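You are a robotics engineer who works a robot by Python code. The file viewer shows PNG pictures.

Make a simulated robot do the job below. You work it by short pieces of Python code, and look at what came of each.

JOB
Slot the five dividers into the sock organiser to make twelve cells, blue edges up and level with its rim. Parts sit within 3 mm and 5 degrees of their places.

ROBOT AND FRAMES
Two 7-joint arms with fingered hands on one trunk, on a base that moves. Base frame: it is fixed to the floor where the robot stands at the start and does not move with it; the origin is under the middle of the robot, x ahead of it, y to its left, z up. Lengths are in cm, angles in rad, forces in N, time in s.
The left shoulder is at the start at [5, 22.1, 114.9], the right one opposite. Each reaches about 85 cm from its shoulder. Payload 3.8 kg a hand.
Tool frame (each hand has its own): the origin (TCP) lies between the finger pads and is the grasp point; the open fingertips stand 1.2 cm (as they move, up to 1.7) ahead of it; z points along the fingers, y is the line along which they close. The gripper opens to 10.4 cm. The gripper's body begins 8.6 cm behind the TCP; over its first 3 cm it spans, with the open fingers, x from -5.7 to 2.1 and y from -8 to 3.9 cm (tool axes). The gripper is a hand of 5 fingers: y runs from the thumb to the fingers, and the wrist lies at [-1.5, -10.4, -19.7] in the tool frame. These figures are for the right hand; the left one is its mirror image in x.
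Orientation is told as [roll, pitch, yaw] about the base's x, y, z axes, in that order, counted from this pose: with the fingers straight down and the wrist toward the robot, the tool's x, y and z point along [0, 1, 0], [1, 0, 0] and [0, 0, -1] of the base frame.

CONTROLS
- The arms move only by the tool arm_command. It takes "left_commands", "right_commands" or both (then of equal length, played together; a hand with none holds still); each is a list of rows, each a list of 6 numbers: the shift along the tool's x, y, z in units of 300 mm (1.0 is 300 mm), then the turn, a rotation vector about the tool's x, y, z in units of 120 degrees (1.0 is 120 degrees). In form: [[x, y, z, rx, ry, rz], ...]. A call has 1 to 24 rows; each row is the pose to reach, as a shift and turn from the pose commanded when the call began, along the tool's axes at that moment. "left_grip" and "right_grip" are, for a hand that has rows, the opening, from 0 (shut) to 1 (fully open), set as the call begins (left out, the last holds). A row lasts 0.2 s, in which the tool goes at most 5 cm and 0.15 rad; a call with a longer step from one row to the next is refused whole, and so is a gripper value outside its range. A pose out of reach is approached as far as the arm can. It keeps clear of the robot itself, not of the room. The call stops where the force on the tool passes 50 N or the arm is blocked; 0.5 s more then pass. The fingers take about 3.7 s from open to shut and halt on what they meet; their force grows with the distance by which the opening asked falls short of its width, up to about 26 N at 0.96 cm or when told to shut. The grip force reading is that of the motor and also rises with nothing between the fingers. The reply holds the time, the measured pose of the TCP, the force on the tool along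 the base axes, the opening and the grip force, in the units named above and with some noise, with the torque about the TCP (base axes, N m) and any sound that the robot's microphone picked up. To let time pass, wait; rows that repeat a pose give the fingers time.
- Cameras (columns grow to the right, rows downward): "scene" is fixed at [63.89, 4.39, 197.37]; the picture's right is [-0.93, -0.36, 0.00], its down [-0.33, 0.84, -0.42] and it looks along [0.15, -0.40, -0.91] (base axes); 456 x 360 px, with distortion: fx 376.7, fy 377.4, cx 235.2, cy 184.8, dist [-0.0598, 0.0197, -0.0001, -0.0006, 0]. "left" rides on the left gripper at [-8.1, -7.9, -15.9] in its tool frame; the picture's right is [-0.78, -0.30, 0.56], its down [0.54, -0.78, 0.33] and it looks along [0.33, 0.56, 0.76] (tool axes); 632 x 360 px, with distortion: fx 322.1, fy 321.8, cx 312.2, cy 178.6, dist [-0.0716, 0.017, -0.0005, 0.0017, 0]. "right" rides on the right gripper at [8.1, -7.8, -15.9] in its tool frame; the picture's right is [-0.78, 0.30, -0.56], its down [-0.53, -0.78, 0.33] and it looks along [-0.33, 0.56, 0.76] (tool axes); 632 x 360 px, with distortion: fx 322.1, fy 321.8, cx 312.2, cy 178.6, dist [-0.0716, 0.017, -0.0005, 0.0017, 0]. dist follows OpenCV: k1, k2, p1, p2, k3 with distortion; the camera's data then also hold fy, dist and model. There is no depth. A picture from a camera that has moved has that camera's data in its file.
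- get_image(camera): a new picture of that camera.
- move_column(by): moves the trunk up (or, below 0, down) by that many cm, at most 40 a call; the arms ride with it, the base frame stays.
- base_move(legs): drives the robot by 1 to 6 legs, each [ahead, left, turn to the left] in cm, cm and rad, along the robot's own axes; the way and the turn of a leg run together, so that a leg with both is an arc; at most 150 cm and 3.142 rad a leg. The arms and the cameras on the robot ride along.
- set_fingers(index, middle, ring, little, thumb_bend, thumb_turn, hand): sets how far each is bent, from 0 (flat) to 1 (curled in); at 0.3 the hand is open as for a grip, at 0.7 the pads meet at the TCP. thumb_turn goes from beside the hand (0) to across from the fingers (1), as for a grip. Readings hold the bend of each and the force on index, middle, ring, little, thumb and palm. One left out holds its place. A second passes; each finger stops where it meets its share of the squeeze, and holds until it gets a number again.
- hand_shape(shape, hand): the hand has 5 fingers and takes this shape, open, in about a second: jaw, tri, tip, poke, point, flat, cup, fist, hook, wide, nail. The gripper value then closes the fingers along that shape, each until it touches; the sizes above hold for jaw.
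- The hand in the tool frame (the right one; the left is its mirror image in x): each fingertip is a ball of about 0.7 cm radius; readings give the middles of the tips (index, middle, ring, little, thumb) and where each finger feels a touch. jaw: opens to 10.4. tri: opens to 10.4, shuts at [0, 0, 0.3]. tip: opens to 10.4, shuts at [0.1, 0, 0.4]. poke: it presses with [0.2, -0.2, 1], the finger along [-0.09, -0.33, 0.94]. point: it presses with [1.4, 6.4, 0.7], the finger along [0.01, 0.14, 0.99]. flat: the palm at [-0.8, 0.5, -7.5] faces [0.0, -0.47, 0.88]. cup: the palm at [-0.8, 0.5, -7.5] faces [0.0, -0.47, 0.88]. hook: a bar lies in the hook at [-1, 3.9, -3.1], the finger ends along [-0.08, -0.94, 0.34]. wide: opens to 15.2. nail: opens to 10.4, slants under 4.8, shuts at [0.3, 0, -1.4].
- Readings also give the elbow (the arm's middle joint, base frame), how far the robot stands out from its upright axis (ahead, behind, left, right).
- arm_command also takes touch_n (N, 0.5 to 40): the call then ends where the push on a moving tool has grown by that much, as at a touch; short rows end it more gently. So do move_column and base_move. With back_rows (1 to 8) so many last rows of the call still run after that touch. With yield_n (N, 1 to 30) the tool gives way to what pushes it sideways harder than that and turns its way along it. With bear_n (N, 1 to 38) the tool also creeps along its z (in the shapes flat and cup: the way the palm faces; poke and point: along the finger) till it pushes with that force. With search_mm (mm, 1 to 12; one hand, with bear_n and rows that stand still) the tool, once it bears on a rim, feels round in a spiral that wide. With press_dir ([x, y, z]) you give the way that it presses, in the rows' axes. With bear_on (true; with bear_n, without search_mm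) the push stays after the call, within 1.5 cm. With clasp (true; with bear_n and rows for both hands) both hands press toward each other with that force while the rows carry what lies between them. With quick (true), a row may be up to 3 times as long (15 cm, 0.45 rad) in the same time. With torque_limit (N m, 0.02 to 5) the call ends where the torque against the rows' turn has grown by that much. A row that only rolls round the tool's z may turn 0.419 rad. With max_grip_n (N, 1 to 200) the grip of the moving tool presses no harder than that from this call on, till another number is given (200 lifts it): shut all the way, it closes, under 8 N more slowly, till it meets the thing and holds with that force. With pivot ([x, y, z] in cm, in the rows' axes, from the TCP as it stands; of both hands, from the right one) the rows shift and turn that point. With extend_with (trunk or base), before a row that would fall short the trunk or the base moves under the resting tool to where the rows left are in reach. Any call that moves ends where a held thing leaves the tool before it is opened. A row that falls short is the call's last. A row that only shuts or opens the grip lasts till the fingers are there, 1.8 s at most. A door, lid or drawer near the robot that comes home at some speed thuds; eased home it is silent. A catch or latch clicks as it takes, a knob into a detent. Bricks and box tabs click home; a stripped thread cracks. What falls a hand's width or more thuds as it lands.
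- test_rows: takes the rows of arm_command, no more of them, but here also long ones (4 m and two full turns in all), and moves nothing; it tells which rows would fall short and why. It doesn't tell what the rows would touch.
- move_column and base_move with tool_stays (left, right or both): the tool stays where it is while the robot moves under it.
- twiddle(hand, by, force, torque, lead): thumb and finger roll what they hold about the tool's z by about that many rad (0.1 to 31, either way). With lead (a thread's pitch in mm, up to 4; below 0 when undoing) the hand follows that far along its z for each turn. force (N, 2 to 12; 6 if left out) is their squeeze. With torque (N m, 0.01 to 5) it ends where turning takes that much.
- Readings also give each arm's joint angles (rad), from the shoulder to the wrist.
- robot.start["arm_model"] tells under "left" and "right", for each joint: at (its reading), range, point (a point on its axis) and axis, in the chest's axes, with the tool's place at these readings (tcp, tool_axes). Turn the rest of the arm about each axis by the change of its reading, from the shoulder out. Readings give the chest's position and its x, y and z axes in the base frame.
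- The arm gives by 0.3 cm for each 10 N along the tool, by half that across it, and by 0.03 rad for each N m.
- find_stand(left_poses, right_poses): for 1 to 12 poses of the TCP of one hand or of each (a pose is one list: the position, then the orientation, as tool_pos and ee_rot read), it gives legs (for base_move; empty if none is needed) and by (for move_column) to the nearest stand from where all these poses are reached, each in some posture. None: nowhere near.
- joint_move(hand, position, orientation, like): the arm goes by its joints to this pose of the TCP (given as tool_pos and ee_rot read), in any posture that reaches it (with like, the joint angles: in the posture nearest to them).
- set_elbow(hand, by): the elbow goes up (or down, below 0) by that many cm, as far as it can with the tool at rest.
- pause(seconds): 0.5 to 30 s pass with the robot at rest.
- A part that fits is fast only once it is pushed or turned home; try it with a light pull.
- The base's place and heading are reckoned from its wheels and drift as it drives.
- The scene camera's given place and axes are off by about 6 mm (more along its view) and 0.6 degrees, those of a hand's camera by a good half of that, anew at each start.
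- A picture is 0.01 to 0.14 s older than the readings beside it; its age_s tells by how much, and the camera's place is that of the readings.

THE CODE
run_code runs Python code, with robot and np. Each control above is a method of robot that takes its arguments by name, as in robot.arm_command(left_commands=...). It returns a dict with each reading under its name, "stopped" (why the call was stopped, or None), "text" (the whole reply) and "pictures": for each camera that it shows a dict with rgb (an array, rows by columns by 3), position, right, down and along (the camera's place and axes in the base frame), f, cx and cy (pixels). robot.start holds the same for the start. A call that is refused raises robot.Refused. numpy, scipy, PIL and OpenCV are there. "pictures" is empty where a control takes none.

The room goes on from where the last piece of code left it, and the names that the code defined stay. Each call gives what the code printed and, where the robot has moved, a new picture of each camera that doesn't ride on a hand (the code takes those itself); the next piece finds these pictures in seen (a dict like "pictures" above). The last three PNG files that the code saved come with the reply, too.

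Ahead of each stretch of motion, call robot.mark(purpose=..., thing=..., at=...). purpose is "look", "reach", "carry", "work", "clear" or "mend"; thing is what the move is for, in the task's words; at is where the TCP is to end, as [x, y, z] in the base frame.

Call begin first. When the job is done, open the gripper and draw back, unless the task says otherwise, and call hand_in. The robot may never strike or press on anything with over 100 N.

Request:
begin()

```text
The code runs in /workdir/runs/start0.
clock: 0.0
left_tool_pos: [46.3, -1.92, 116.0]
left_ee_rot: [0.001, 0.001, 0.003]
left_wrist_force: [0.1, 0.3, 0.1]
left_ft_torque: [0.01, 0.0, 0.01]
left_gripper_width: 10.33
left_gripper_force: 0.0
left_shape: jaw
left_bend: [0.3, 0.3, 0.3, 0.3, 0.3, 0.97]
left_finger forces: [0.0, 0.0, 0.1, 0.1, 0.1, 0.0]
left_fingertips: [[-0.58, 5.82, 0.36], [1.1, 5.94, 0.42], [2.75, 5.99, -0.05], [4.33, 5.69, -1.9], [0.01, -5.88, 0.24]]
left_joint angles: [1.772, 0.265, -1.014, 1.785, 1.049, -2.011, 1.239]
left_elbow: [33.53, 27.12, 118.26]
right_tool_pos: [39.51, -43.82, 114.75]
right_ee_rot: [-0.001, -0.001, -0.001]
right_wrist_force: [0.5, -0.5, -0.5]
right_ft_torque: [-0.06, 0.02, 0.0]
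right_gripper_width: 10.37
right_gripper_force: 0.1
right_shape: jaw
right_bend: [0.3, 0.3, 0.3, 0.3, 0.3, 0.97]
right_finger forces: [0.1, 0.1, 0.0, 0.0, 0.1, 0.0]
right_fingertips: [[0.65, 5.77, 0.31], [-1.13, 5.88, 0.37], [-2.82, 5.89, -0.06], [-4.36, 5.73, -1.85], [-0.02, -5.94, 0.14]]
right_joint angles: [0.541, 1.196, 0.503, 1.991, 1.321, -1.927, 0.236]
right_elbow: [11.21, -49.7, 107.09]
trunk travel left (down, up): [-22.7, 22.9]
robot x, y, heading: [-0.42, 0.24, 0.005]
stands out: [54.0, 39.0, 34.1, 56.6]
chest position: [1.1, 0.09, 115.46]
chest axes: [[0.9903, 0.0, -0.1386], [0.0, 1.0, 0.0001], [0.1386, -0.0001, 0.9903]]
at 0 s; pictures: scene
```

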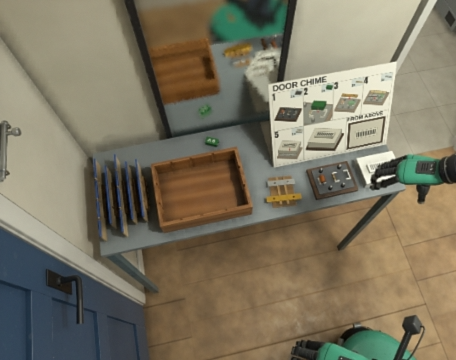

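```python
import numpy as np, cv2
from PIL import Image
print(robot.start.keys())
print(robot.start['arm_model'])
P={}
for c in ['scene','left','right']:
    r=robot.get_image(camera=c)
    p=r['pictures'][c]; P[c]=p
    print(c,{k:v for k,v in p.items() if k!='rgb'})
im=Image.fromarray(P['scene']['rgb'])
im.crop((70,120,290,270)).resize((1320,900),Image.BICUBIC).save('s.png')
Image.fromarray(P['left']['rgb']).resize((1264,720),Image.BICUBIC).save('l.png')
Image.fromarray(P['right']['rgb']).resize((1264,720),Image.BICUBIC).save('r.png')
```

```text
dict_keys(['stopped', 'text', 'clock', 'left_tool_pos', 'left_ee_rot', 'left_wrist_force', 'left_ft_torque', 'left_gripper_width', 'left_gripper_force', 'left_shape', 'left_bend', 'left_finger forces', 'left_fingertips', 'left_joint angles', 'left_elbow', 'right_tool_pos', 'right_ee_rot', 'right_wrist_force', 'right_ft_torque', 'right_gripper_width', 'right_gripper_force', 'right_shape', 'right_bend', 'right_finger forces', 'right_fingertips', 'right_joint angles', 'right_elbow', 'trunk travel left (down, up)', 'robot x, y, heading', 'stands out', 'chest position', 'chest axes', 'pictures', 'arm_model'])
{'left': {'at': [1.77221, 0.26599, -1.01351, 1.78512, 1.04964, -2.0101, 1.23971], 'range': [[-1.15192, 2.96706], [-0.40143, 2.56563], [-2.56563, 2.56563], [0.03491, 2.51327], [-2.86234, 2.86234], [-2.00713, 2.00713], [-3.00197, 3.00197]], 'point': [[3.97, 15.22, 0.02], [3.97, 22.12, 0.02], [12.25, 24.43, 1.71], [31.91, 27.38, 7.33], [33.75, 18.64, 13.58], [31.72, -0.45, 24.93], [35.61, -0.45, 21.04]], 'axis': [[0.0, -1.0, 0.0001], [-0.2003, 0.0001, 0.9797], [-0.9453, -0.2628, -0.1932], [0.3062, -0.5104, -0.8036], [0.0911, 0.856, -0.5089], [-0.6693, -0.3258, -0.6677], [-0.7061, -0.0006, 0.7081]], 'slides': [False, False, False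, False, False, False, False], 'tcp': [44.79, -1.94, 6.84], 'tool_axes': [[-0.001, 1.0, -0.0001], [0.9905, 0.001, 0.1378], [0.1378, 0.0, -0.9905]]}, 'right': {'at': [0.54035, 1.19625, 0.50318, 1.99125, 1.32052, -1.92702, 0.23614], 'range': [[-1.15192, 2.96706], [-0.40143, 2.56563], [-2.56563, 2.56563], [0.03491, 2.51327], [-2.86234, 2.86234], [-2.00713, 2.00713], [-3.00197, 3.00197]], 'point': [[3.97, -15.19, 0.02], [3.97, -22.1, 0.03], [5.62, -30.25, -2.72], [11.01, -49.8, -6.66], [16.32, -50.23, 2.85], [25.2, -45.34, 22.72], [29.09, -45.34, 18.83]], 'axis': [[0.0, -1.0, 0.0001], [-0.8574, 0.0, -0.5147], [0.1883, -0.9307, -0.3136], [-0.833, -0.3205, 0.451], [0.398, 0.2189, 0.8909], [0.166, -0.9723, 0.1648], [0.7068, 0.0007, -0.7074]], 'slides': [False, False, False, False, False, False, False], 'tcp': [38.28, -43.83, 4.64], 'tool_axes': [[-0.0005, 1.0, 0.0005], [0.9903, 0.0004, 0.1387], [0.1387, 0.0006, -0.9903]]}}
scene {'position': array([ 63.89,   4.39, 197.37]), 'right': array([-0.931 , -0.3649,  0.    ]), 'down': array([-0.3304,  0.843 , -0.4246]), 'along': array([ 0.1549, -0.3953, -0.9054]), 'f': 376.7, 'cx': 235.2, 'cy': 184.8, 'fy': 377.4, 'dist': array([-0.0598,  0.0197, -0.0001, -0.0006,  0.    ]), 'model': 'radial', 'age_s': 0.07}
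left {'position': array([ 38.65, -10.09, 131.96]), 'right': array([-0.2953, -0.7772, -0.5557]), 'down': array([-0.7781,  0.5331, -0.3321]), 'along': array([ 0.5543,  0.3343, -0.7622]), 'f': 322.1, 'cx': 312.2, 'cy': 178.6, 'fy': 321.8, 'dist': array([-0.0716,  0.017 , -0.0005,  0.0017,  0.    ]), 'model': 'radial', 'age_s': 0.051}
right {'position': array([ 31.77, -35.64, 130.57]), 'right': array([ 0.2966, -0.7767,  0.5556]), 'down': array([-0.7772, -0.5344, -0.3323]), 'along': array([ 0.5549, -0.3332, -0.7622]), 'f': 322.1, 'cx': 312.2, 'cy': 178.6, 'fy': 321.8, 'dist': array([-0.0716,  0.017 , -0.0005,  0.0017,  0.    ]), 'model': 'radial', 'age_s': 0.037}
at 0 s; pictures: s.png, l.png, r.png
```

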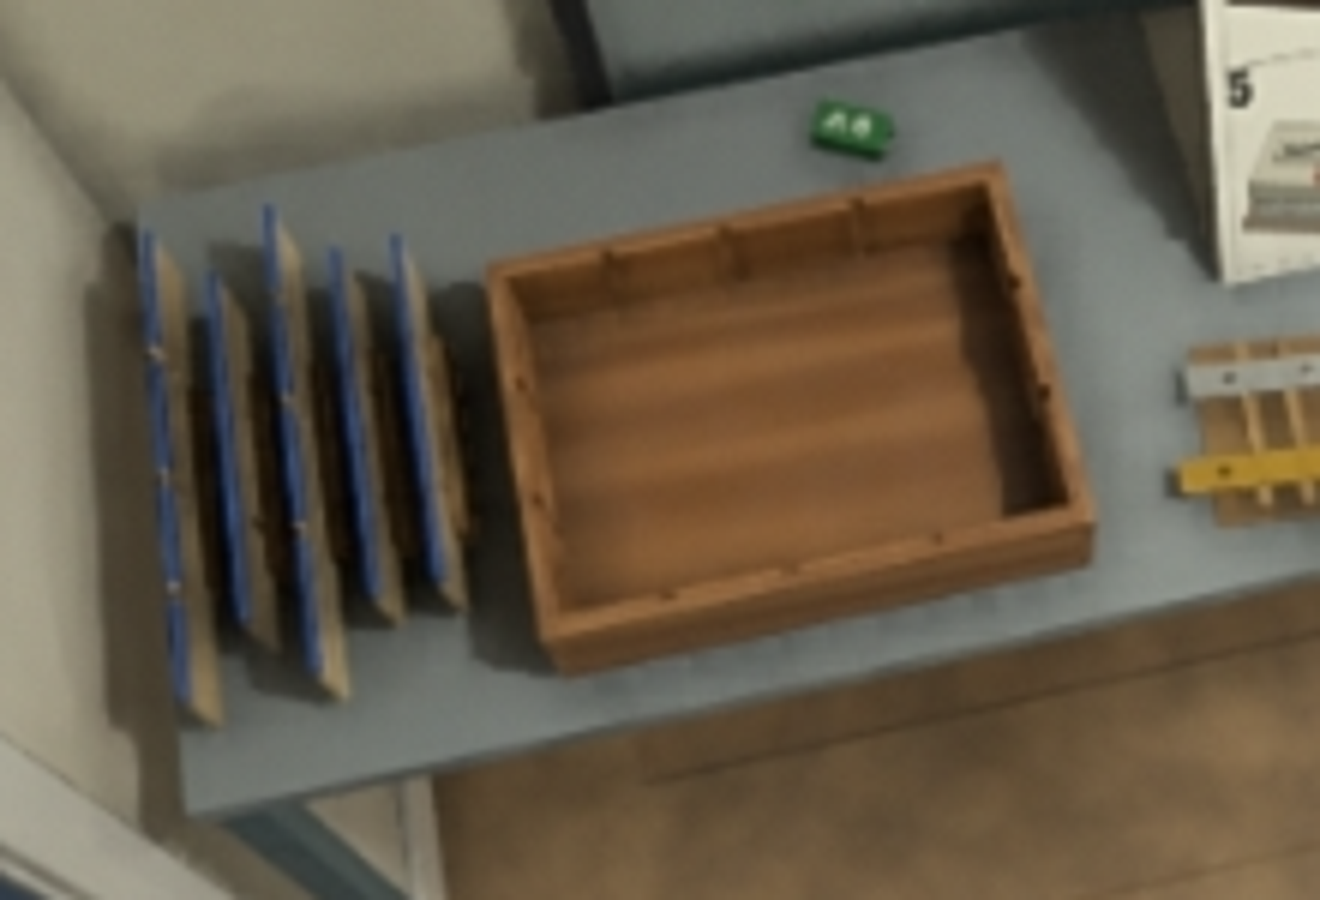

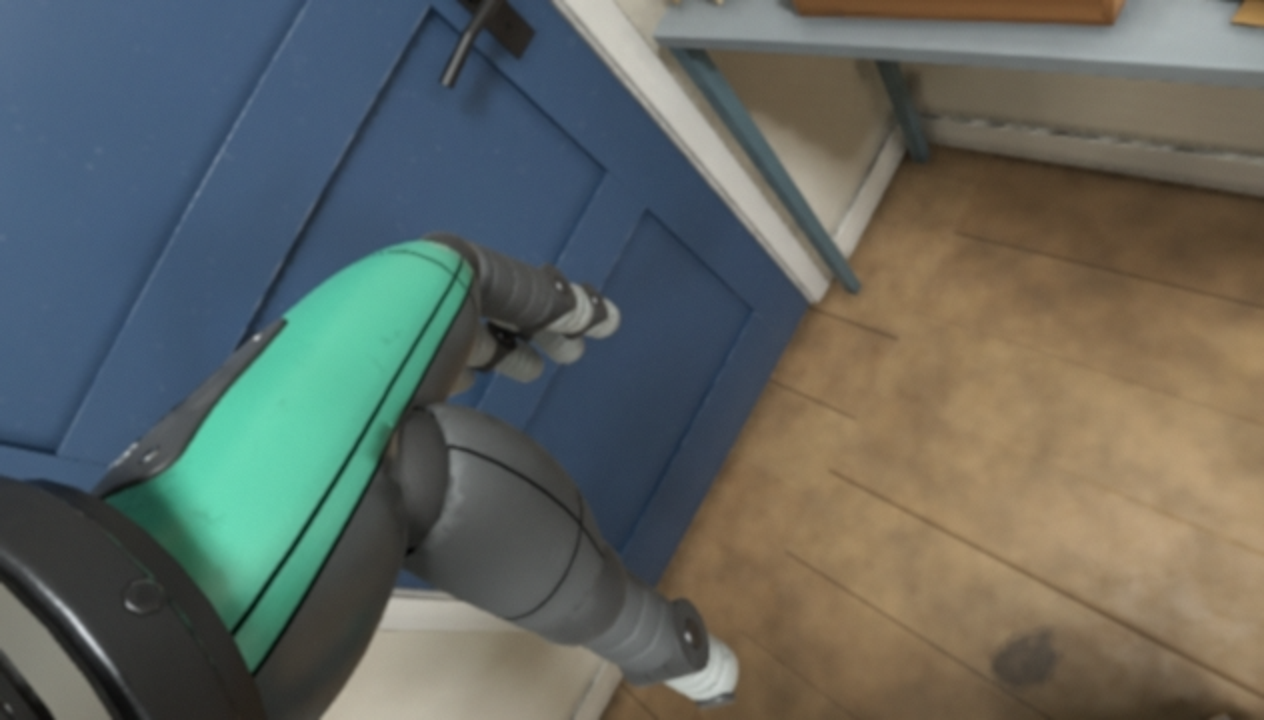

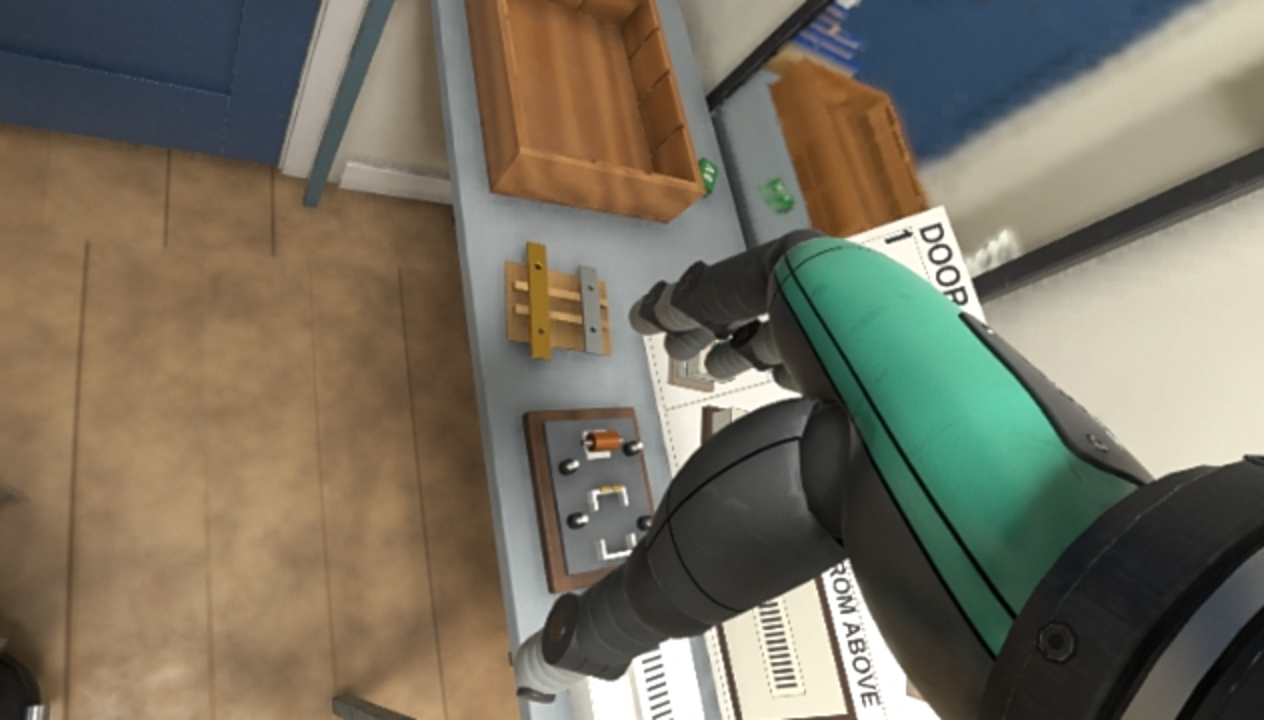

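```python
from scipy.spatial.transform import Rotation as Rot
from scipy.optimize import least_squares
def grab(c,n=8):
    acc=None
    for i in range(n):
        r=robot.get_image(camera=c); p=r['pictures'][c]
        acc=p['rgb'].astype(float) if acc is None else acc+p['rgb']
    p=dict(p); p['rgb']=np.clip(acc/n+0.5,0,255).astype(np.uint8); p['rd']={k:v for k,v in r.items() if k not in('pictures','text')}
    return p
def Kof(p): return np.array([[p['f'],0,p['cx']],[0,p['fy'],p['cy']],[0,0,1]])
def Rof(p):
    R=np.array([p['right'],p['down'],p['along']]); u,s,vt=np.linalg.svd(R); return u@vt
def ray(p,uv):
    n=cv2.undistortPoints(np.array([[uv]],float),Kof(p),np.array(p['dist'],float))[0,0]
    d=Rof(p).T@np.array([n[0],n[1],1]); return np.array(p['position'],float),d/np.linalg.norm(d)
def proj(p,X):
    X=np.atleast_2d(np.array(X,float)); Xc=(X-p['position'])@Rof(p).T
    uv,_=cv2.projectPoints(Xc,np.zeros(3),np.zeros(3),Kof(p),np.array(p['dist'],float)); return uv[:,0]
def onz(p,uv,z):
    o,d=ray(p,uv); return o+d*(z-o[2])/d[2]
def tri(obs):
    A=np.zeros((3,3));b=np.zeros(3)
    for p,uv in obs:
        o,d=ray(p,uv);M=np.eye(3)-np.outer(d,d);A+=M;b+=M@o
    X=np.linalg.solve(A,b)
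    return X,[np.round(proj(p,X)[0]-uv,1) for p,uv in obs]
def crop(p,box,s,name,pts=None,grid=True):
    x0,y0,x1,y1=box
    a=cv2.resize(p['rgb'][y0:y1,x0:x1],None,fx=s,fy=s,interpolation=cv2.INTER_CUBIC).copy()
    if grid:
        st=10 if s>=6 else 20
        for x in range((x0//st+1)*st,x1,st):
            X=int((x-x0+.5)*s); cv2.line(a,(X,0),(X,8),(255,255,0),1); cv2.putText(a,str(x),(X-12,20),0,0.38,(255,255,0),1)
        for y in range((y0//st+1)*st,y1,st):
            Y=int((y-y0+.5)*s); cv2.line(a,(0,Y),(8,Y),(255,255,0),1); cv2.putText(a,str(y),(10,Y+4),0,0.38,(255,255,0),1)
    if pts is not None:
        for u,v in pts: cv2.circle(a,(int(round((u-x0+.5)*s-.5)),int(round((v-y0+.5)*s-.5))),3,(255,0,0),1)
    Image.fromarray(a).save(name); return a
S0=grab('scene',16);R0=grab('right');L0=grab('left')
def sc(u,v): return (70+(u+.5)/6-.5,120+(v+.5)/6-.5)
def h2(u,v): return ((u+.5)/2-.5,(v+.5)/2-.5)
for a,b in [((1094,520),(520,150)),((1001,163),(703,187)),((1088,565),(492,190)),((1014,282),(652,172)),((1043,393),(596,163))]:
    print(tri([(S0,sc(*a)),(R0,h2(*b))]))
print(tri([(S0,sc(187,812)),(L0,h2(657,37))]))
print(tri([(S0,sc(567,676)),(L0,h2(797,14))]))
print(tri([(S0,sc(1088,565)),(L0,h2(1113,23)),(R0,h2(492,190))]))
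crop(S0,(80,140,170,260),9,'s.png');crop(S0,(140,135,265,245),10,'s2.png');crop(R0,(210,0,400,130),7,'r.png')
```

```text
(array([ 74.83776857, -37.75815691,  88.56895256]), [array([-0. ,  1.3]), array([2.3, 0.3])])
(array([ 87.14188035, -55.77390752,  88.76090569]), [array([-0.3,  1.2]), array([1.8, 0.4])])
(array([ 74.92130686, -37.84956534,  81.90521144]), [array([0., 1.]), array([1.8, 0.2])])
(array([ 83.87597962, -49.58567533,  88.41494986]), [array([-0.1,  0.3]), array([0.5, 0.1])])
(array([ 80.08556731, -44.12175432,  88.01884161]), [array([-0. ,  0.3]), array([0.5, 0.1])])
(array([114.19462905,  -8.05128722,  81.64854953]), [array([ 0., -0.]), array([-0.,  0.])])
(array([ 98.27134902, -21.51163791,  83.43746488]), [array([-0.3,  0.7]), array([ 0.8, -0.9])])
(array([ 74.85187029, -37.88670306,  82.12683769]), [array([0.3, 0.8]), array([-0.8,  1.1]), array([ 2.2, -0.1])])
at 0 s; pictures: s.png, s2.png, r.png
```

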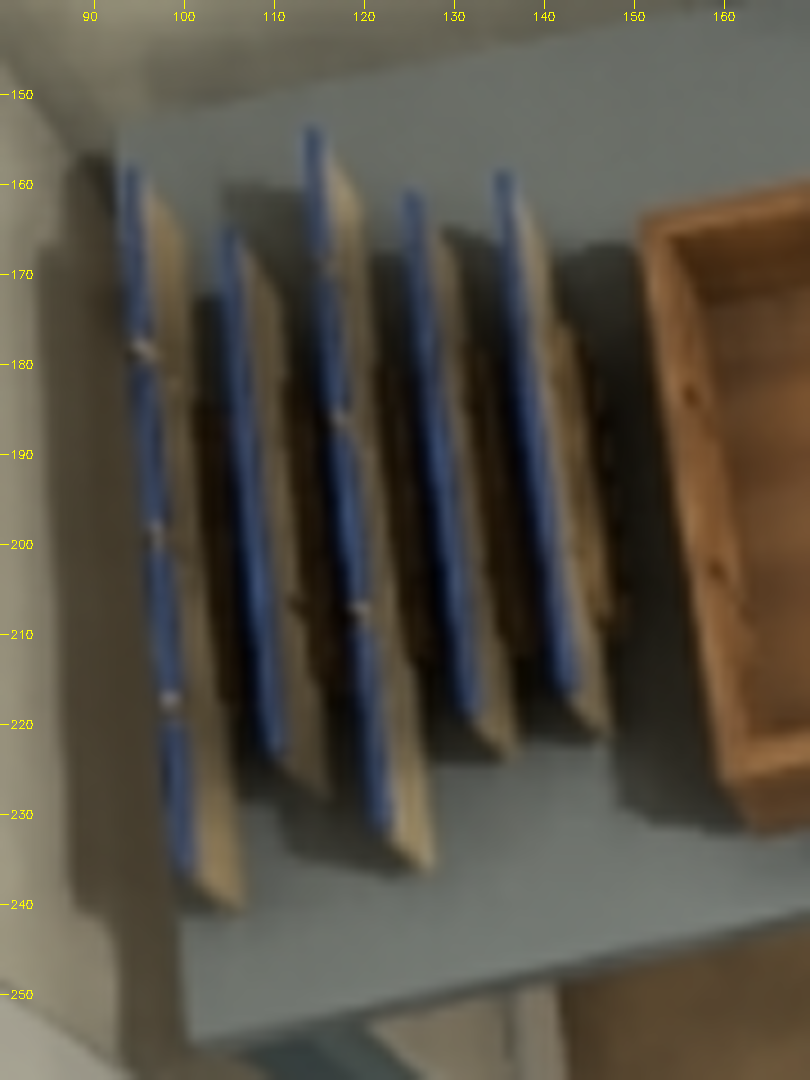

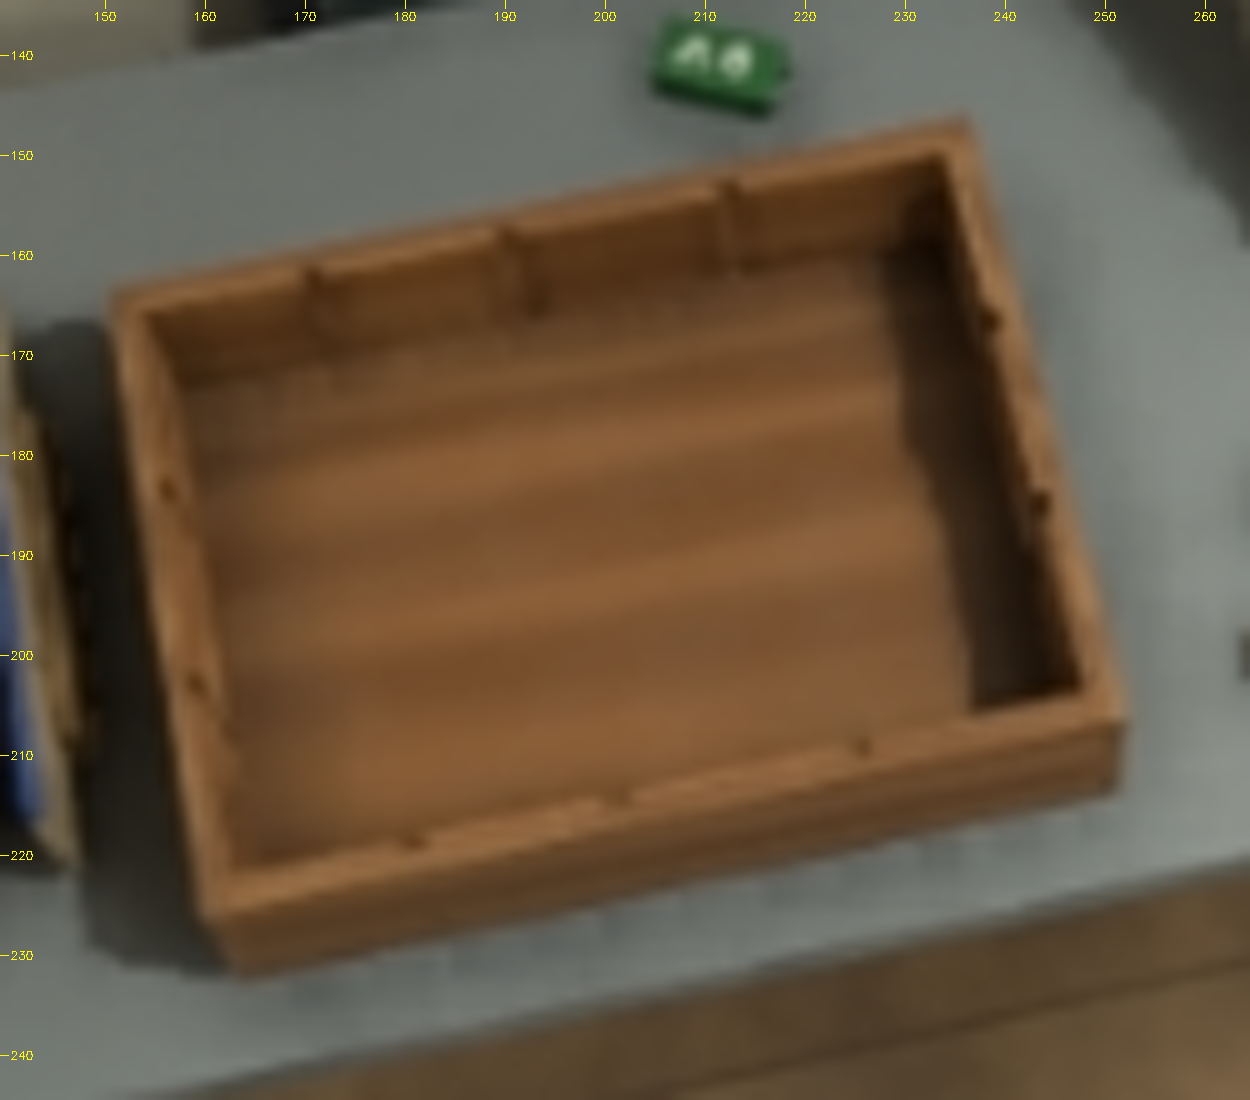

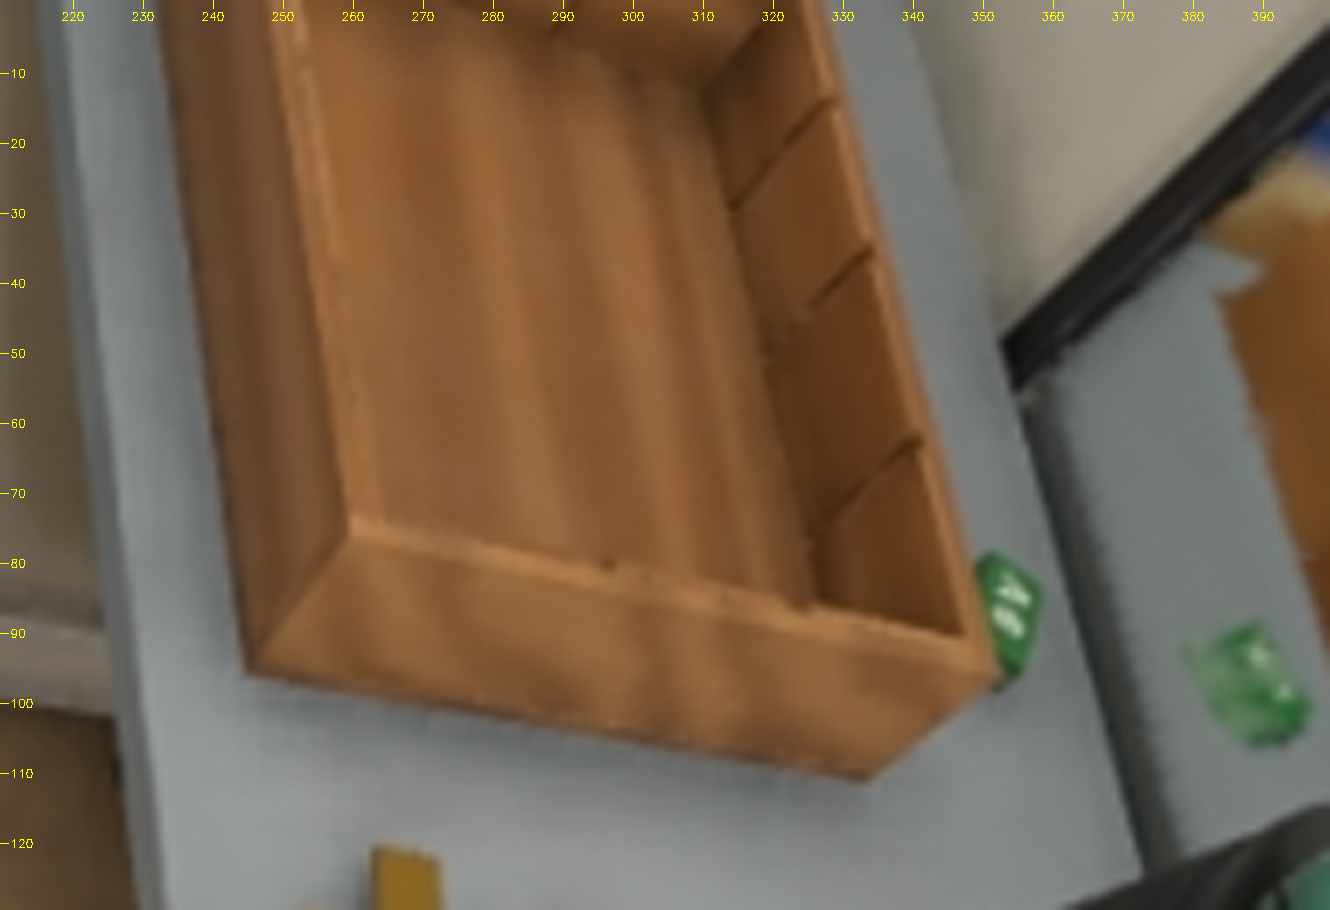

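```python
zr=88.5
cor=[(150.3,163.7),(236.3,146),(252.2,206.3),(159.8,226.3)]
C=np.array([onz(S0,c,zr) for c in cor]);print(C.round(2))
for i in range(4):
    d=C[(i+1)%4]-C[i];print(np.linalg.norm(d).round(2),np.degrees(np.arctan2(d[1],d[0])).round(2))
for nm,uv in dict(a=(170.7,162),b=(190.3,158),c=(212.3,153.5),a2=(180.8,218.8),b2=(201.3,214.3),c2=(225.8,209.2),l1=(156.3,183.4),l2=(159.2,202.8),r1=(238.6,166.6),r2=(243.5,184.9)).items(): print(nm,onz(S0,uv,zr).round(2))
dv=[((94.0,157.7),(99.8,236.5)),((105,164.7),(110,224)),((114.3,153.5),(122,232.5)),((125.3,160.5),(131.8,219.5)),((135.5,158.5),(142.7,217.3))]
for a,b in dv:
    A=onz(S0,a,88.5);B=onz(S0,b,88.5);d=A-B
    print(A.round(1),B.round(1),((A+B)/2).round(2),np.linalg.norm(d).round(2),np.degrees(np.arctan2(d[1],d[0])).round(2))
print('table',[onz(S0,c,82).round(1) for c in [(92.5,153.5),(100.5,255.3),(404,182)]])
# floor features
for uv in [(818,303),(610,715),(857,291),(920,160),(1264,200)]: print('L floor',uv,onz(L0,h2(*uv),0).round(1))
for uv in [(285,175),(0,122),(310,206),(342,190),(450,206)]: print('R floor',uv,onz(R0,h2(*uv),0).round(1))
print('handle',tri([(S0,(81,322)),(L0,h2(449,84))]),tri([(S0,(79,282)),(L0,h2(495,0))]))
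Image.fromarray(S0['rgb']).resize((1368,1080),Image.BICUBIC).save('s.png')
```

```text
[[111.29 -40.08  88.5 ]
 [ 87.41 -56.64  88.5 ]
 [ 74.91 -38.21  88.5 ]
 [ 98.8  -21.8   88.5 ]]
29.06 -145.25
22.28 124.16
28.99 34.47
22.14 -55.64
a [105.3 -43.1  88.5]
b [ 99.9  -46.82  88.5 ]
c [ 93.79 -51.04  88.5 ]
a2 [ 93.86 -26.35  88.5 ]
b2 [ 88.59 -30.    88.5 ]
c2 [ 82.19 -34.32  88.5 ]
l1 [106.24 -34.38  88.5 ]
l2 [102.39 -28.68  88.5 ]
r1 [ 83.88 -49.65  88.5 ]
r2 [ 80.04 -44.08  88.5 ]
[129.9 -35.2  88.5] [114.3 -12.2  88.5] [122.12 -23.71  88.5 ] 27.85 -55.94
[125.1 -34.3  88.5] [113.4 -16.8  88.5] [119.26 -25.55  88.5 ] 21.04 -56.07
[124.3 -39.1  88.5] [108.6 -15.8  88.5] [116.49 -27.46  88.5 ] 28.14 -56.07
[119.6 -38.1  88.5] [107.8 -20.6  88.5] [113.7  -29.36  88.5 ] 21.12 -56.1
[116.8 -40.   88.5] [105.  -22.5  88.5] [110.89 -31.26  88.5 ] 21.14 -56.15
table [array([135.3, -38.9,  82. ]), array([114.1,  -7.9,  82. ]), array([ 30. , -68.1,  82. ])]
L floor (818, 303) [116.5  -2.1   0. ]
L floor (610, 715) [55.5 82.2  0. ]
L floor (857, 291) [113.7 -10.6   0. ]
L floor (920, 160) [133.6 -38.1   0. ]
L floor (1264, 200) [ 85.4 -75.    0. ]
R floor (285, 175) [115.6  -2.7   0. ]
R floor (0, 122) [91.2 38.2  0. ]
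R floor (310, 206) [112.5 -10.6   0. ]
R floor (342, 190) [120.7 -13.4   0. ]
R floor (450, 206) [134.7 -34.5   0. ]
handle (array([101.57709157,  10.53913335, 102.00965544]), [array([-0. ,  0.2]), array([ 0.1, -0.2])]) (array([106.8351543 ,   2.29993449, 102.45570184]), [array([ 0. , -0.1]), array([-0.1,  0.1])])
at 0 s; pictures: s.png
```

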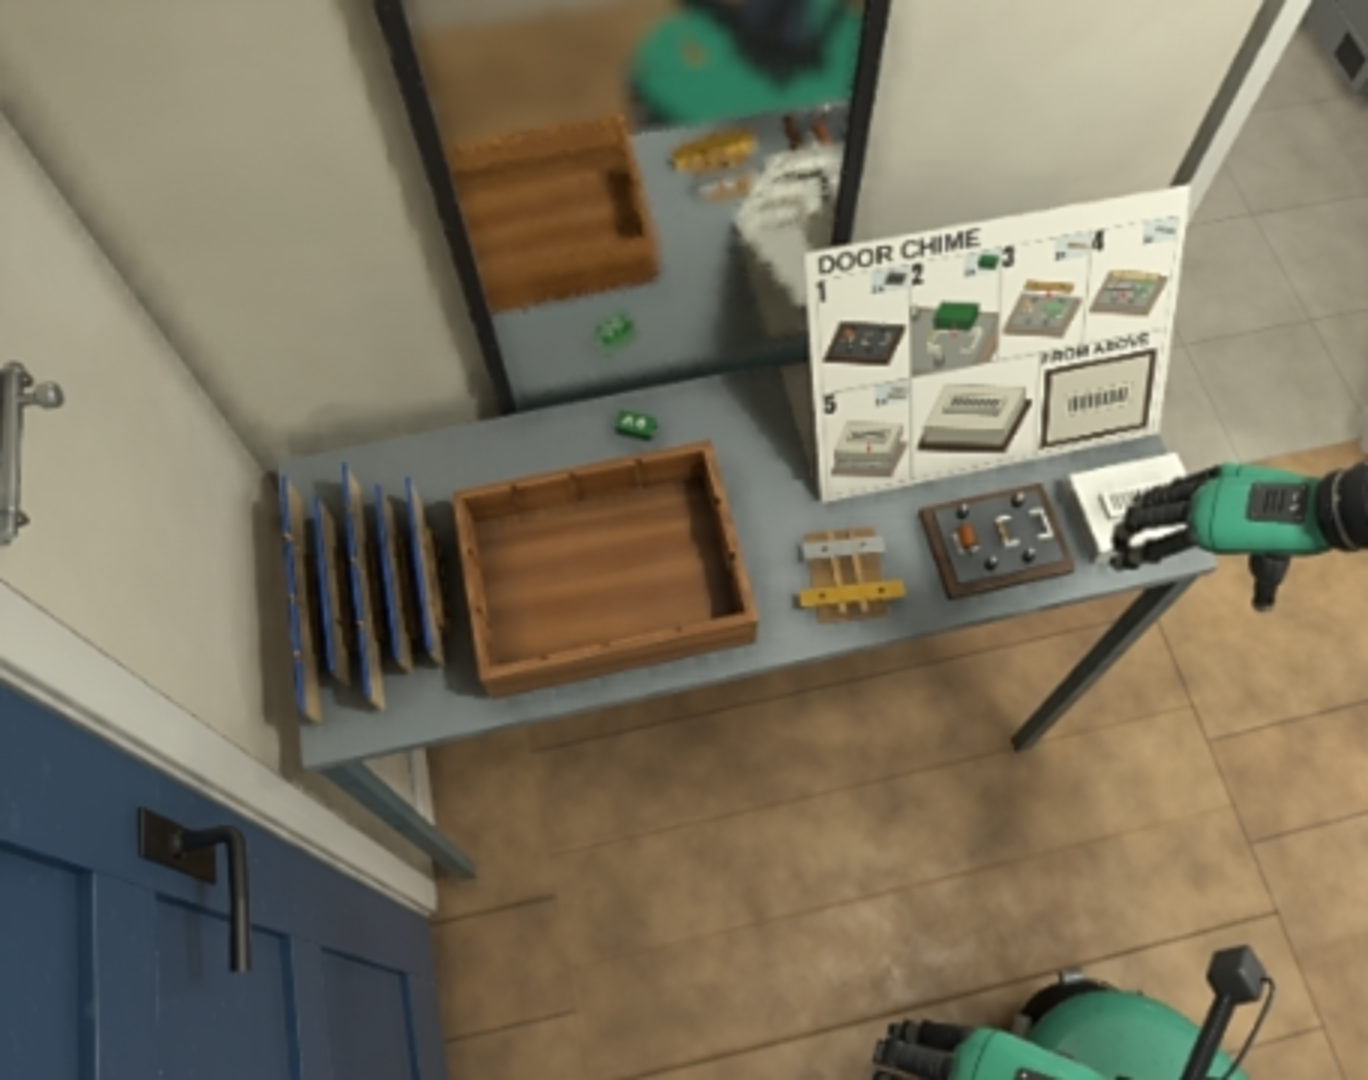

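```python
TH=np.radians(-55.6)
ea=np.array([np.cos(TH),np.sin(TH),0]);el=np.array([-np.sin(TH),np.cos(TH),0]);ez=np.array([0,0,1.])
def T(X): X=np.array(X,float); return np.stack([X@ea,X@el,X@ez],-1)
def W(a,l,z): return a*ea+l*el+z*ez
def s3(u,v): return ((u+.5)/3-.5,(v+.5)/3-.5)
print('box',T(C).round(1))
X,e=tri([(S0,s3(806,252)),(R0,h2(944,207))]);print('board top',T(X).round(1),e, T(onz(S0,s3(1190,187),X[2])).round(1),T(onz(S0,s3(822,500),82)).round(1))
print('wheel',onz(S0,s3(1070,975),8),onz(S0,s3(1110,990),25),onz(S0,s3(1030,1030),25),onz(S0,s3(1200,1030),25))
for uv in [(94,157.7),(95.3,178.3),(96.8,199),(98.4,217.3),(99.8,236.5),(114.3,153.5),(115.6,168.5),(117.3,186),(119.4,207),(122,232.5)]: print(T(onz(S0,uv,88.7)).round(2))
# wall corner line
for uv in [(0,105),(140,305),(268,472)]:
    o,d=ray(S0,s3(*uv));o=T(o);d=T(d);print('corner',[(o+d*(a-o[0])/d[0]).round(1) for a in (109,111,113)])
AM=robot.start['arm_model']
def fk(hand,q,full=False):
    m=AM[hand];R=np.eye(3);t=np.zeros(3);pts=[];axs=[]
    for i in range(7):
        ax=np.array(m['axis'][i]);ax=ax/np.linalg.norm(ax);p=np.array(m['point'][i])
        pts.append(R@p+t);axs.append(R@ax)
        Ri=Rot.from_rotvec(ax*(q[i]-m['at'][i])).as_matrix()
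        t=R@(p-Ri@p)+t;R=R@Ri
    tcp=R@np.array(m['tcp'])+t;Rt=R@np.array(m['tool_axes']).T
    return (tcp,Rt,np.array(pts),np.array(axs)) if full else (tcp,Rt)
for h in ['left','right']:
    t,Rt,pts,axs=fk(h,[0,0,0,0.035,0,0,0],True);print(h,t.round(1),Rt.round(2),pts.round(1),axs.round(2))
print(robot.start['text'])
```

```text
box [[95.9 69.2 88.5]
 [96.1 40.1 88.5]
 [73.8 40.2 88.5]
 [73.8 69.2 88.5]]
board top [103.9  28.5 107.8] [array([-0.2,  0.3]), array([0.6, 0.2])] [103.6 -13.5 107.8] [89.1 28.5 82. ]
wheel [ 15.33141038 -30.72510889   8.        ] [ 13.70214018 -27.62090072  25.        ] [ 23.21151451 -18.24729133  25.        ] [  0.18835418 -26.88266281  25.        ]
[102.36  87.23  88.7 ]
[94.57 87.32 88.7 ]
[87.13 87.37 88.7 ]
[80.84 87.33 88.7 ]
[74.56 87.39 88.7 ]
[102.41  80.43  88.7 ]
[96.65 80.52 88.7 ]
[90.19 80.57 88.7 ]
[82.81 80.61 88.7 ]
[74.33 80.67 88.7 ]
corner [array([109. ,  92.4, 136.4]), array([111. ,  93.4, 134.8]), array([113. ,  94.4, 133.2])]
corner [array([109. ,  92.6, 112. ]), array([111. ,  93.6, 109.8]), array([113. ,  94.5, 107.6])]
corner [array([109. ,  91.7,  79.5]), array([111. ,  92.7,  76.4]), array([113. ,  93.6,  73.3])]
left [  2.4  20.6 -84.2] [[ 0.    0.82 -0.57]
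 [ 1.   -0.   -0.  ]
 [-0.   -0.57 -0.82]] [[  4.   15.2   0. ]
 [  4.   22.1   0. ]
 [  4.   22.1  -8.7]
 [  6.9  22.1 -29.2]
 [  4.4  22.1 -39.8]
 [  5.1  22.1 -62.1]
 [  5.3  22.1 -67.6]] [[ 0.   -1.    0.  ]
 [ 1.    0.    0.  ]
 [-0.    0.    1.  ]
 [ 0.   -1.    0.  ]
 [-0.04  0.    1.  ]
 [-0.   -1.    0.  ]
 [-0.04  0.    1.  ]]
right [  2.4 -20.6 -84.2] [[-0.    0.82 -0.57]
 [ 1.   -0.   -0.  ]
 [-0.   -0.57 -0.82]] [[  4.  -15.2   0. ]
 [  4.  -22.1   0. ]
 [  4.  -22.1  -8.7]
 [  6.9 -22.1 -29.2]
 [  4.4 -22.1 -39.8]
 [  5.1 -22.1 -62.1]
 [  5.3 -22.1 -67.6]] [[ 0.   -1.    0.  ]
 [-1.    0.   -0.  ]
 [ 0.   -0.   -1.  ]
 [ 0.   -1.    0.  ]
 [ 0.04 -0.   -1.  ]
 [ 0.   -1.    0.  ]
 [ 0.04 -0.   -1.  ]]
clock: 0.0
left_tool_pos: [46.3, -1.92, 116.0]
left_ee_rot: [0.001, 0.001, 0.003]
left_wrist_force: [0.1, 0.3, 0.1]
left_ft_torque: [0.01, 0.0, 0.01]
left_gripper_width: 10.33
left_gripper_force: 0.0
left_shape: jaw
left_bend: [0.3, 0.3, 0.3, 0.3, 0.3, 0.97]
left_finger forces: [0.0, 0.0, 0.1, 0.1, 0.1, 0.0]
left_fingertips: [[-0.58, 5.82, 0.36], [1.1, 5.94, 0.42], [2.75, 5.99, -0.05], [4.33, 5.69, -1.9], [0.01, -5.88, 0.24]]
left_joint angles: [1.772, 0.265, -1.014, 1.785, 1.049, -2.011, 1.239]
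left_elbow: [33.53, 27.12, 118.26]
right_tool_pos: [39.51, -43.82, 114.75]
right_ee_rot: [-0.001, -0.001, -0.001]
right_wrist_force: [0.5, -0.5, -0.5]
right_ft_torque: [-0.06, 0.02, 0.0]
right_gripper_width: 10.37
right_gripper_force: 0.1
right_shape: jaw
right_bend: [0.3, 0.3, 0.3, 0.3, 0.3, 0.97]
right_finger forces: [0.1, 0.1, 0.0, 0.0, 0.1, 0.0]
right_fingertips: [[0.65, 5.77, 0.31], [-1.13, 5.88, 0.37], [-2.82, 5.89, -0.06], [-4.36, 5.73, -1.85], [-0.02, -5.94, 0.14]]
right_joint angles: [0.541, 1.196, 0.503, 1.991, 1.321, -1.927, 0.236]
right_elbow: [11.21, -49.7, 107.09]
trunk travel left (down, up): [-22.7, 22.9]
robot x, y, heading: [-0.42, 0.24, 0.005]
stands out: [54.0, 39.0, 34.1, 56.6]
chest position: [1.1, 0.09, 115.46]
chest axes: [[0.9903, 0.0, -0.1386], [0.0, 1.0, 0.0001], [0.1386, -0.0001, 0.9903]]
at 0 s; pictures: none, as the robot has not moved
```

```python
R0t=np.array([[0,1,0],[1,0,0],[0,0,-1.]]).T   # columns tool x,y,z
def Rz(a): return Rot.from_euler('z',a).as_matrix()
def Rtool(rpy): return Rot.from_euler('xyz',rpy).as_matrix()@R0t
def rpy_of(R): return Rot.from_matrix(R@R0t.T).as_euler('xyz')
def rodr(ax,a):
    K=np.array([[0,-ax[2],ax[1]],[ax[2],0,-ax[0]],[-ax[1],ax[0],0]]);return np.eye(3)+np.sin(a)*K+(1-np.cos(a))*K@K
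MM={h:dict(ax=[np.array(a)/np.linalg.norm(a) for a in AM[h]['axis']],p=np.array(AM[h]['point']),at=np.array(AM[h]['at']),rg=np.array(AM[h]['range']),tcp=np.array(AM[h]['tcp']),Rt=np.array(AM[h]['tool_axes']).T) for h in AM}
def fk(hand,q,full=False):
    m=MM[hand];R=np.eye(3);t=np.zeros(3);pts=[];axs=[]
    for i in range(7):
        ax=m['ax'][i];p=m['p'][i]
        pts.append(R@p+t);axs.append(R@ax)
        Ri=rodr(ax,q[i]-m['at'][i]);t=R@(p-Ri@p)+t;R=R@Ri
    tcp=R@m['tcp']+t;Rt=R@m['Rt']
    return (tcp,Rt,np.array(pts),np.array(axs)) if full else (tcp,Rt)
def ikstep(hand,q,p,R,it=30,k=0.05):
    m=MM[hand];q=np.array(q,float);mid=m['rg'].mean(1);hw=(m['rg'][:,1]-m['rg'][:,0])/2
    for j in range(it):
        t,Rt,pts,axs=fk(hand,q,True)
        e=np.r_[(p-t)/30,Rot.from_matrix(R@Rt.T).as_rotvec()]
        J=np.vstack([np.cross(axs,t-pts).T/30,axs.T])
        Jp=J.T@np.linalg.inv(J@J.T+1e-4*np.eye(6))
        g=-((q-mid)/hw)**5*k*(j<it-4)
        dq=Jp@e+(np.eye(7)-Jp@J)@g
        dq*=min(1,0.3/max(np.abs(dq).max(),1e-9))
        q=np.clip(q+dq,m['rg'][:,0],m['rg'][:,1])
    t,Rt,pts,axs=fk(hand,q,True)
    return q,np.linalg.norm(p-t)+30*np.linalg.norm(Rot.from_matrix(R@Rt.T).as_rotvec()),pts
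def evalstand(hand,a0,l0,hd,zc,tilt=0.1,verbose=False):
    Rc=Rz(hd)@Rot.from_euler('y',tilt).as_matrix();pc=np.array([a0,l0,zc])+Rz(hd)@[1.5,0,0]
    q=MM[hand]['at'];out=[]
    seq=[(80,65,105,45),(88.5,87.3,96,90),(88.5,87.3,87,90),(86,65,96,60),(88.4,54.7,96,0),(88.4,54.7,87,0),(86,65,96,45),(88.5,80.5,87,90),(84,66,96,120),(82,58,96,150),(81.5,54.7,96,180),(81.5,54.7,87,180),(82,58,96,135),(85,48.5,96,90),(85,48.5,87,90)]
    for a,l,z,ps in seq:
        q,e,pts=ikstep(hand,q,Rc.T@(np.array([a,l,z])-pc),Rc.T@Rtool([0,0,np.radians(ps)]),20,0.3)
        mg=np.minimum(q-MM[hand]['rg'][:,0],MM[hand]['rg'][:,1]-q)
        eb=Rc@pts[3]+pc
        out.append((e,mg.min(),eb[1]))
        if verbose: print((a,l,z,ps),round(e,2),q.round(2),eb.round(0))
    out=np.array(out);return out[:,0].max().round(2),out[:,1].min().round(2),out[:,2].max().round(0)
import time;t0=time.time()
for zc in (115,125,135):
  for a0,l0,hd in [(38,33,0),(42,28,0),(45,30,20),(48,35,30),(34,30,0)]:
    print('L',a0,l0,hd,zc,evalstand('left',a0,l0,np.radians(hd),zc))
  for a0,l0,hd in [(42,52,0),(40,50,20),(36,48,40),(34,45,60)]:
    print('R',a0,l0,hd,zc,evalstand('right',a0,l0,np.radians(hd),zc))
print(time.time()-t0)
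evalstand('left',42,28,0,125,verbose=True);evalstand('right',36,48,0.7,125,verbose=True)
```

```text
L 38 33 0 115 (np.float64(34.6), np.float64(0.0), np.float64(83.0))
L 42 28 0 115 (np.float64(37.25), np.float64(0.0), np.float64(79.0))
L 45 30 20 115 (np.float64(23.98), np.float64(0.0), np.float64(81.0))
L 48 35 30 115 (np.float64(15.64), np.float64(0.0), np.float64(84.0))
L 34 30 0 115 (np.float64(27.99), np.float64(0.0), np.float64(80.0))
R 42 52 0 115 (np.float64(28.75), np.float64(0.0), np.float64(44.0))
R 40 50 20 115 (np.float64(0.0), np.float64(0.24), np.float64(47.0))
R 36 48 40 115 (np.float64(0.0), np.float64(0.18), np.float64(46.0))
R 34 45 60 115 (np.float64(0.0), np.float64(0.04), np.float64(48.0))
L 38 33 0 125 (np.float64(33.3), np.float64(0.0), np.float64(84.0))
L 42 28 0 125 (np.float64(33.97), np.float64(0.0), np.float64(79.0))
L 45 30 20 125 (np.float64(25.35), np.float64(0.0), np.float64(81.0))
L 48 35 30 125 (np.float64(22.25), np.float64(0.0), np.float64(85.0))
L 34 30 0 125 (np.float64(24.36), np.float64(0.0), np.float64(80.0))
R 42 52 0 125 (np.float64(165.19), np.float64(0.0), np.float64(44.0))
R 40 50 20 125 (np.float64(0.0), np.float64(0.12), np.float64(50.0))
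R 36 48 40 125 (np.float64(0.0), np.float64(0.15), np.float64(47.0))
R 34 45 60 125 (np.float64(0.0), np.float64(0.01), np.float64(46.0))
L 38 33 0 135 (np.float64(29.62), np.float64(0.0), np.float64(83.0))
L 42 28 0 135 (np.float64(28.79), np.float64(0.0), np.float64(79.0))
L 45 30 20 135 (np.float64(31.19), np.float64(0.0), np.float64(81.0))
L 48 35 30 135 (np.float64(30.23), np.float64(0.0), np.float64(84.0))
L 34 30 0 135 (np.float64(23.55), np.float64(0.0), np.float64(80.0))
R 42 52 0 135 (np.float64(197.45), np.float64(0.0), np.float64(43.0))
R 40 50 20 135 (np.float64(8.41), np.float64(0.08), np.float64(51.0))
R 36 48 40 135 (np.float64(0.0), np.float64(0.21), np.float64(52.0))
R 34 45 60 135 (np.float64(0.0), np.float64(0.07), np.float64(49.0))
1.9603180885314941
(80, 65, 105, 45) 0.0 [ 1.1   1.75 -1.02  2.49  0.97 -1.49  1.61] [ 46.  79. 127.]
(88.5, 87.3, 96, 90) 0.0 [ 1.04  1.39 -1.1   1.55  0.83 -1.53  1.77] [ 55.  78. 121.]
(88.5, 87.3, 87, 90) 0.0 [ 0.91  1.29 -1.15  1.42  0.76 -1.37  1.87] [ 56.  77. 118.]
(86, 65, 96, 60) 0.0 [ 1.    1.37 -1.15  2.19  0.71 -1.64  1.87] [ 55.  78. 120.]
(88.4, 54.7, 96, 0) 0.0 [ 0.98  1.4  -1.15  2.25  0.78 -1.05  1.02] [ 54.  78. 121.]
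(88.4, 54.7, 87, 0) 0.0 [ 0.79  1.29 -1.2   2.11  0.53 -0.91  1.12] [ 55.  77. 117.]
(86, 65, 96, 45) 0.0 [ 0.85  1.47 -1.03  2.24  0.69 -1.43  1.65] [ 52.  79. 122.]
(88.5, 80.5, 87, 90) 0.0 [ 0.83  1.24 -1.06  1.59  0.7  -1.52  1.99] [ 56.  77. 117.]
(84, 66, 96, 120) 1.27 [ 1.42  1.14 -1.53  1.86  1.2  -2.01  2.79] [ 62.  75. 121.]
(82, 58, 96, 150) 14.63 [ 1.82  0.95 -2.    1.79  1.77 -1.87  3.  ] [ 67.  72. 126.]
(81.5, 54.7, 96, 180) 24.32 [ 2.25  0.7  -2.57  1.74  2.36 -1.47  3.  ] [ 68.  68. 135.]
(81.5, 54.7, 87, 180) 33.97 [ 2.13  0.49 -2.57  1.66  2.48 -1.2   3.  ] [ 72.  63. 134.]
(82, 58, 96, 135) 8.13 [ 2.03  0.86 -2.27  1.87  1.75 -1.75  3.  ] [ 68.  71. 130.]
(85, 48.5, 96, 90) 0.0 [ 1.86  0.68 -2.04  1.98  1.38 -1.81  2.86] [ 72.  66. 128.]
(85, 48.5, 87, 90) 0.0 [ 1.45  0.68 -1.85  1.86  1.08 -1.84  2.83] [ 71.  66. 119.]
(80, 65, 105, 45) 0.0 [ 0.96  1.01 -0.83  2.36  0.82 -1.57  1.01] [ 81.  26. 115.]
(88.5, 87.3, 96, 90) 0.0 [ 1.22  0.34 -1.05  1.1   1.21 -1.05 -0.29] [ 79.  46. 114.]
(88.5, 87.3, 87, 90) 0.0 [ 1.12  0.27 -1.06  0.93  1.2  -0.9  -0.42] [ 77.  47. 111.]
(86, 65, 96, 60) 0.0 [ 0.85  1.13 -0.95  2.12  0.88 -1.07  0.61] [ 79.  22. 115.]
(88.4, 54.7, 96, 0) 0.0 [ 0.83  1.22 -0.98  2.29  0.59 -1.64  1.66] [ 79.  20. 117.]
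(88.4, 54.7, 87, 0) 0.0 [ 0.7   1.15 -1.1   2.15  0.38 -1.49  1.73] [ 78.  21. 114.]
(86, 65, 96, 45) 0.0 [ 0.96  1.11 -1.07  2.16  0.71 -1.21  0.97] [ 80.  24. 116.]
(88.5, 80.5, 87, 90) 0.0 [ 1.09  0.56 -1.19  1.28  1.27 -0.85 -0.3 ] [ 80.  39. 111.]
(84, 66, 96, 120) 0.0 [ 1.02  1.02 -1.02  1.78  1.71 -1.15 -0.83] [ 81.  26. 115.]
(82, 58, 96, 150) 0.0 [ 0.98  1.13 -1.    1.81  1.92 -1.42 -1.37] [ 80.  23. 116.]
(81.5, 54.7, 96, 180) 0.0 [ 1.18  1.09 -1.22  1.76  1.97 -1.67 -1.79] [ 81.  25. 118.]
(81.5, 54.7, 87, 180) 0.0 [ 1.07  1.02 -1.31  1.63  1.87 -1.54 -1.92] [ 81.  26. 115.]
(82, 58, 96, 135) 0.0 [ 1.03  1.25 -1.1   1.91  1.93 -1.2  -1.17] [ 80.  21. 119.]
(85, 48.5, 96, 90) 0.0 [ 0.89  1.79 -1.16  2.2   1.9  -0.63 -0.67] [ 72.  11. 128.]
(85, 48.5, 87, 90) 0.0 [ 0.73  1.63 -1.24  2.07  1.79 -0.46 -0.73] [ 74.  13. 124.]
at 0 s; pictures: none, as the robot has not moved
```

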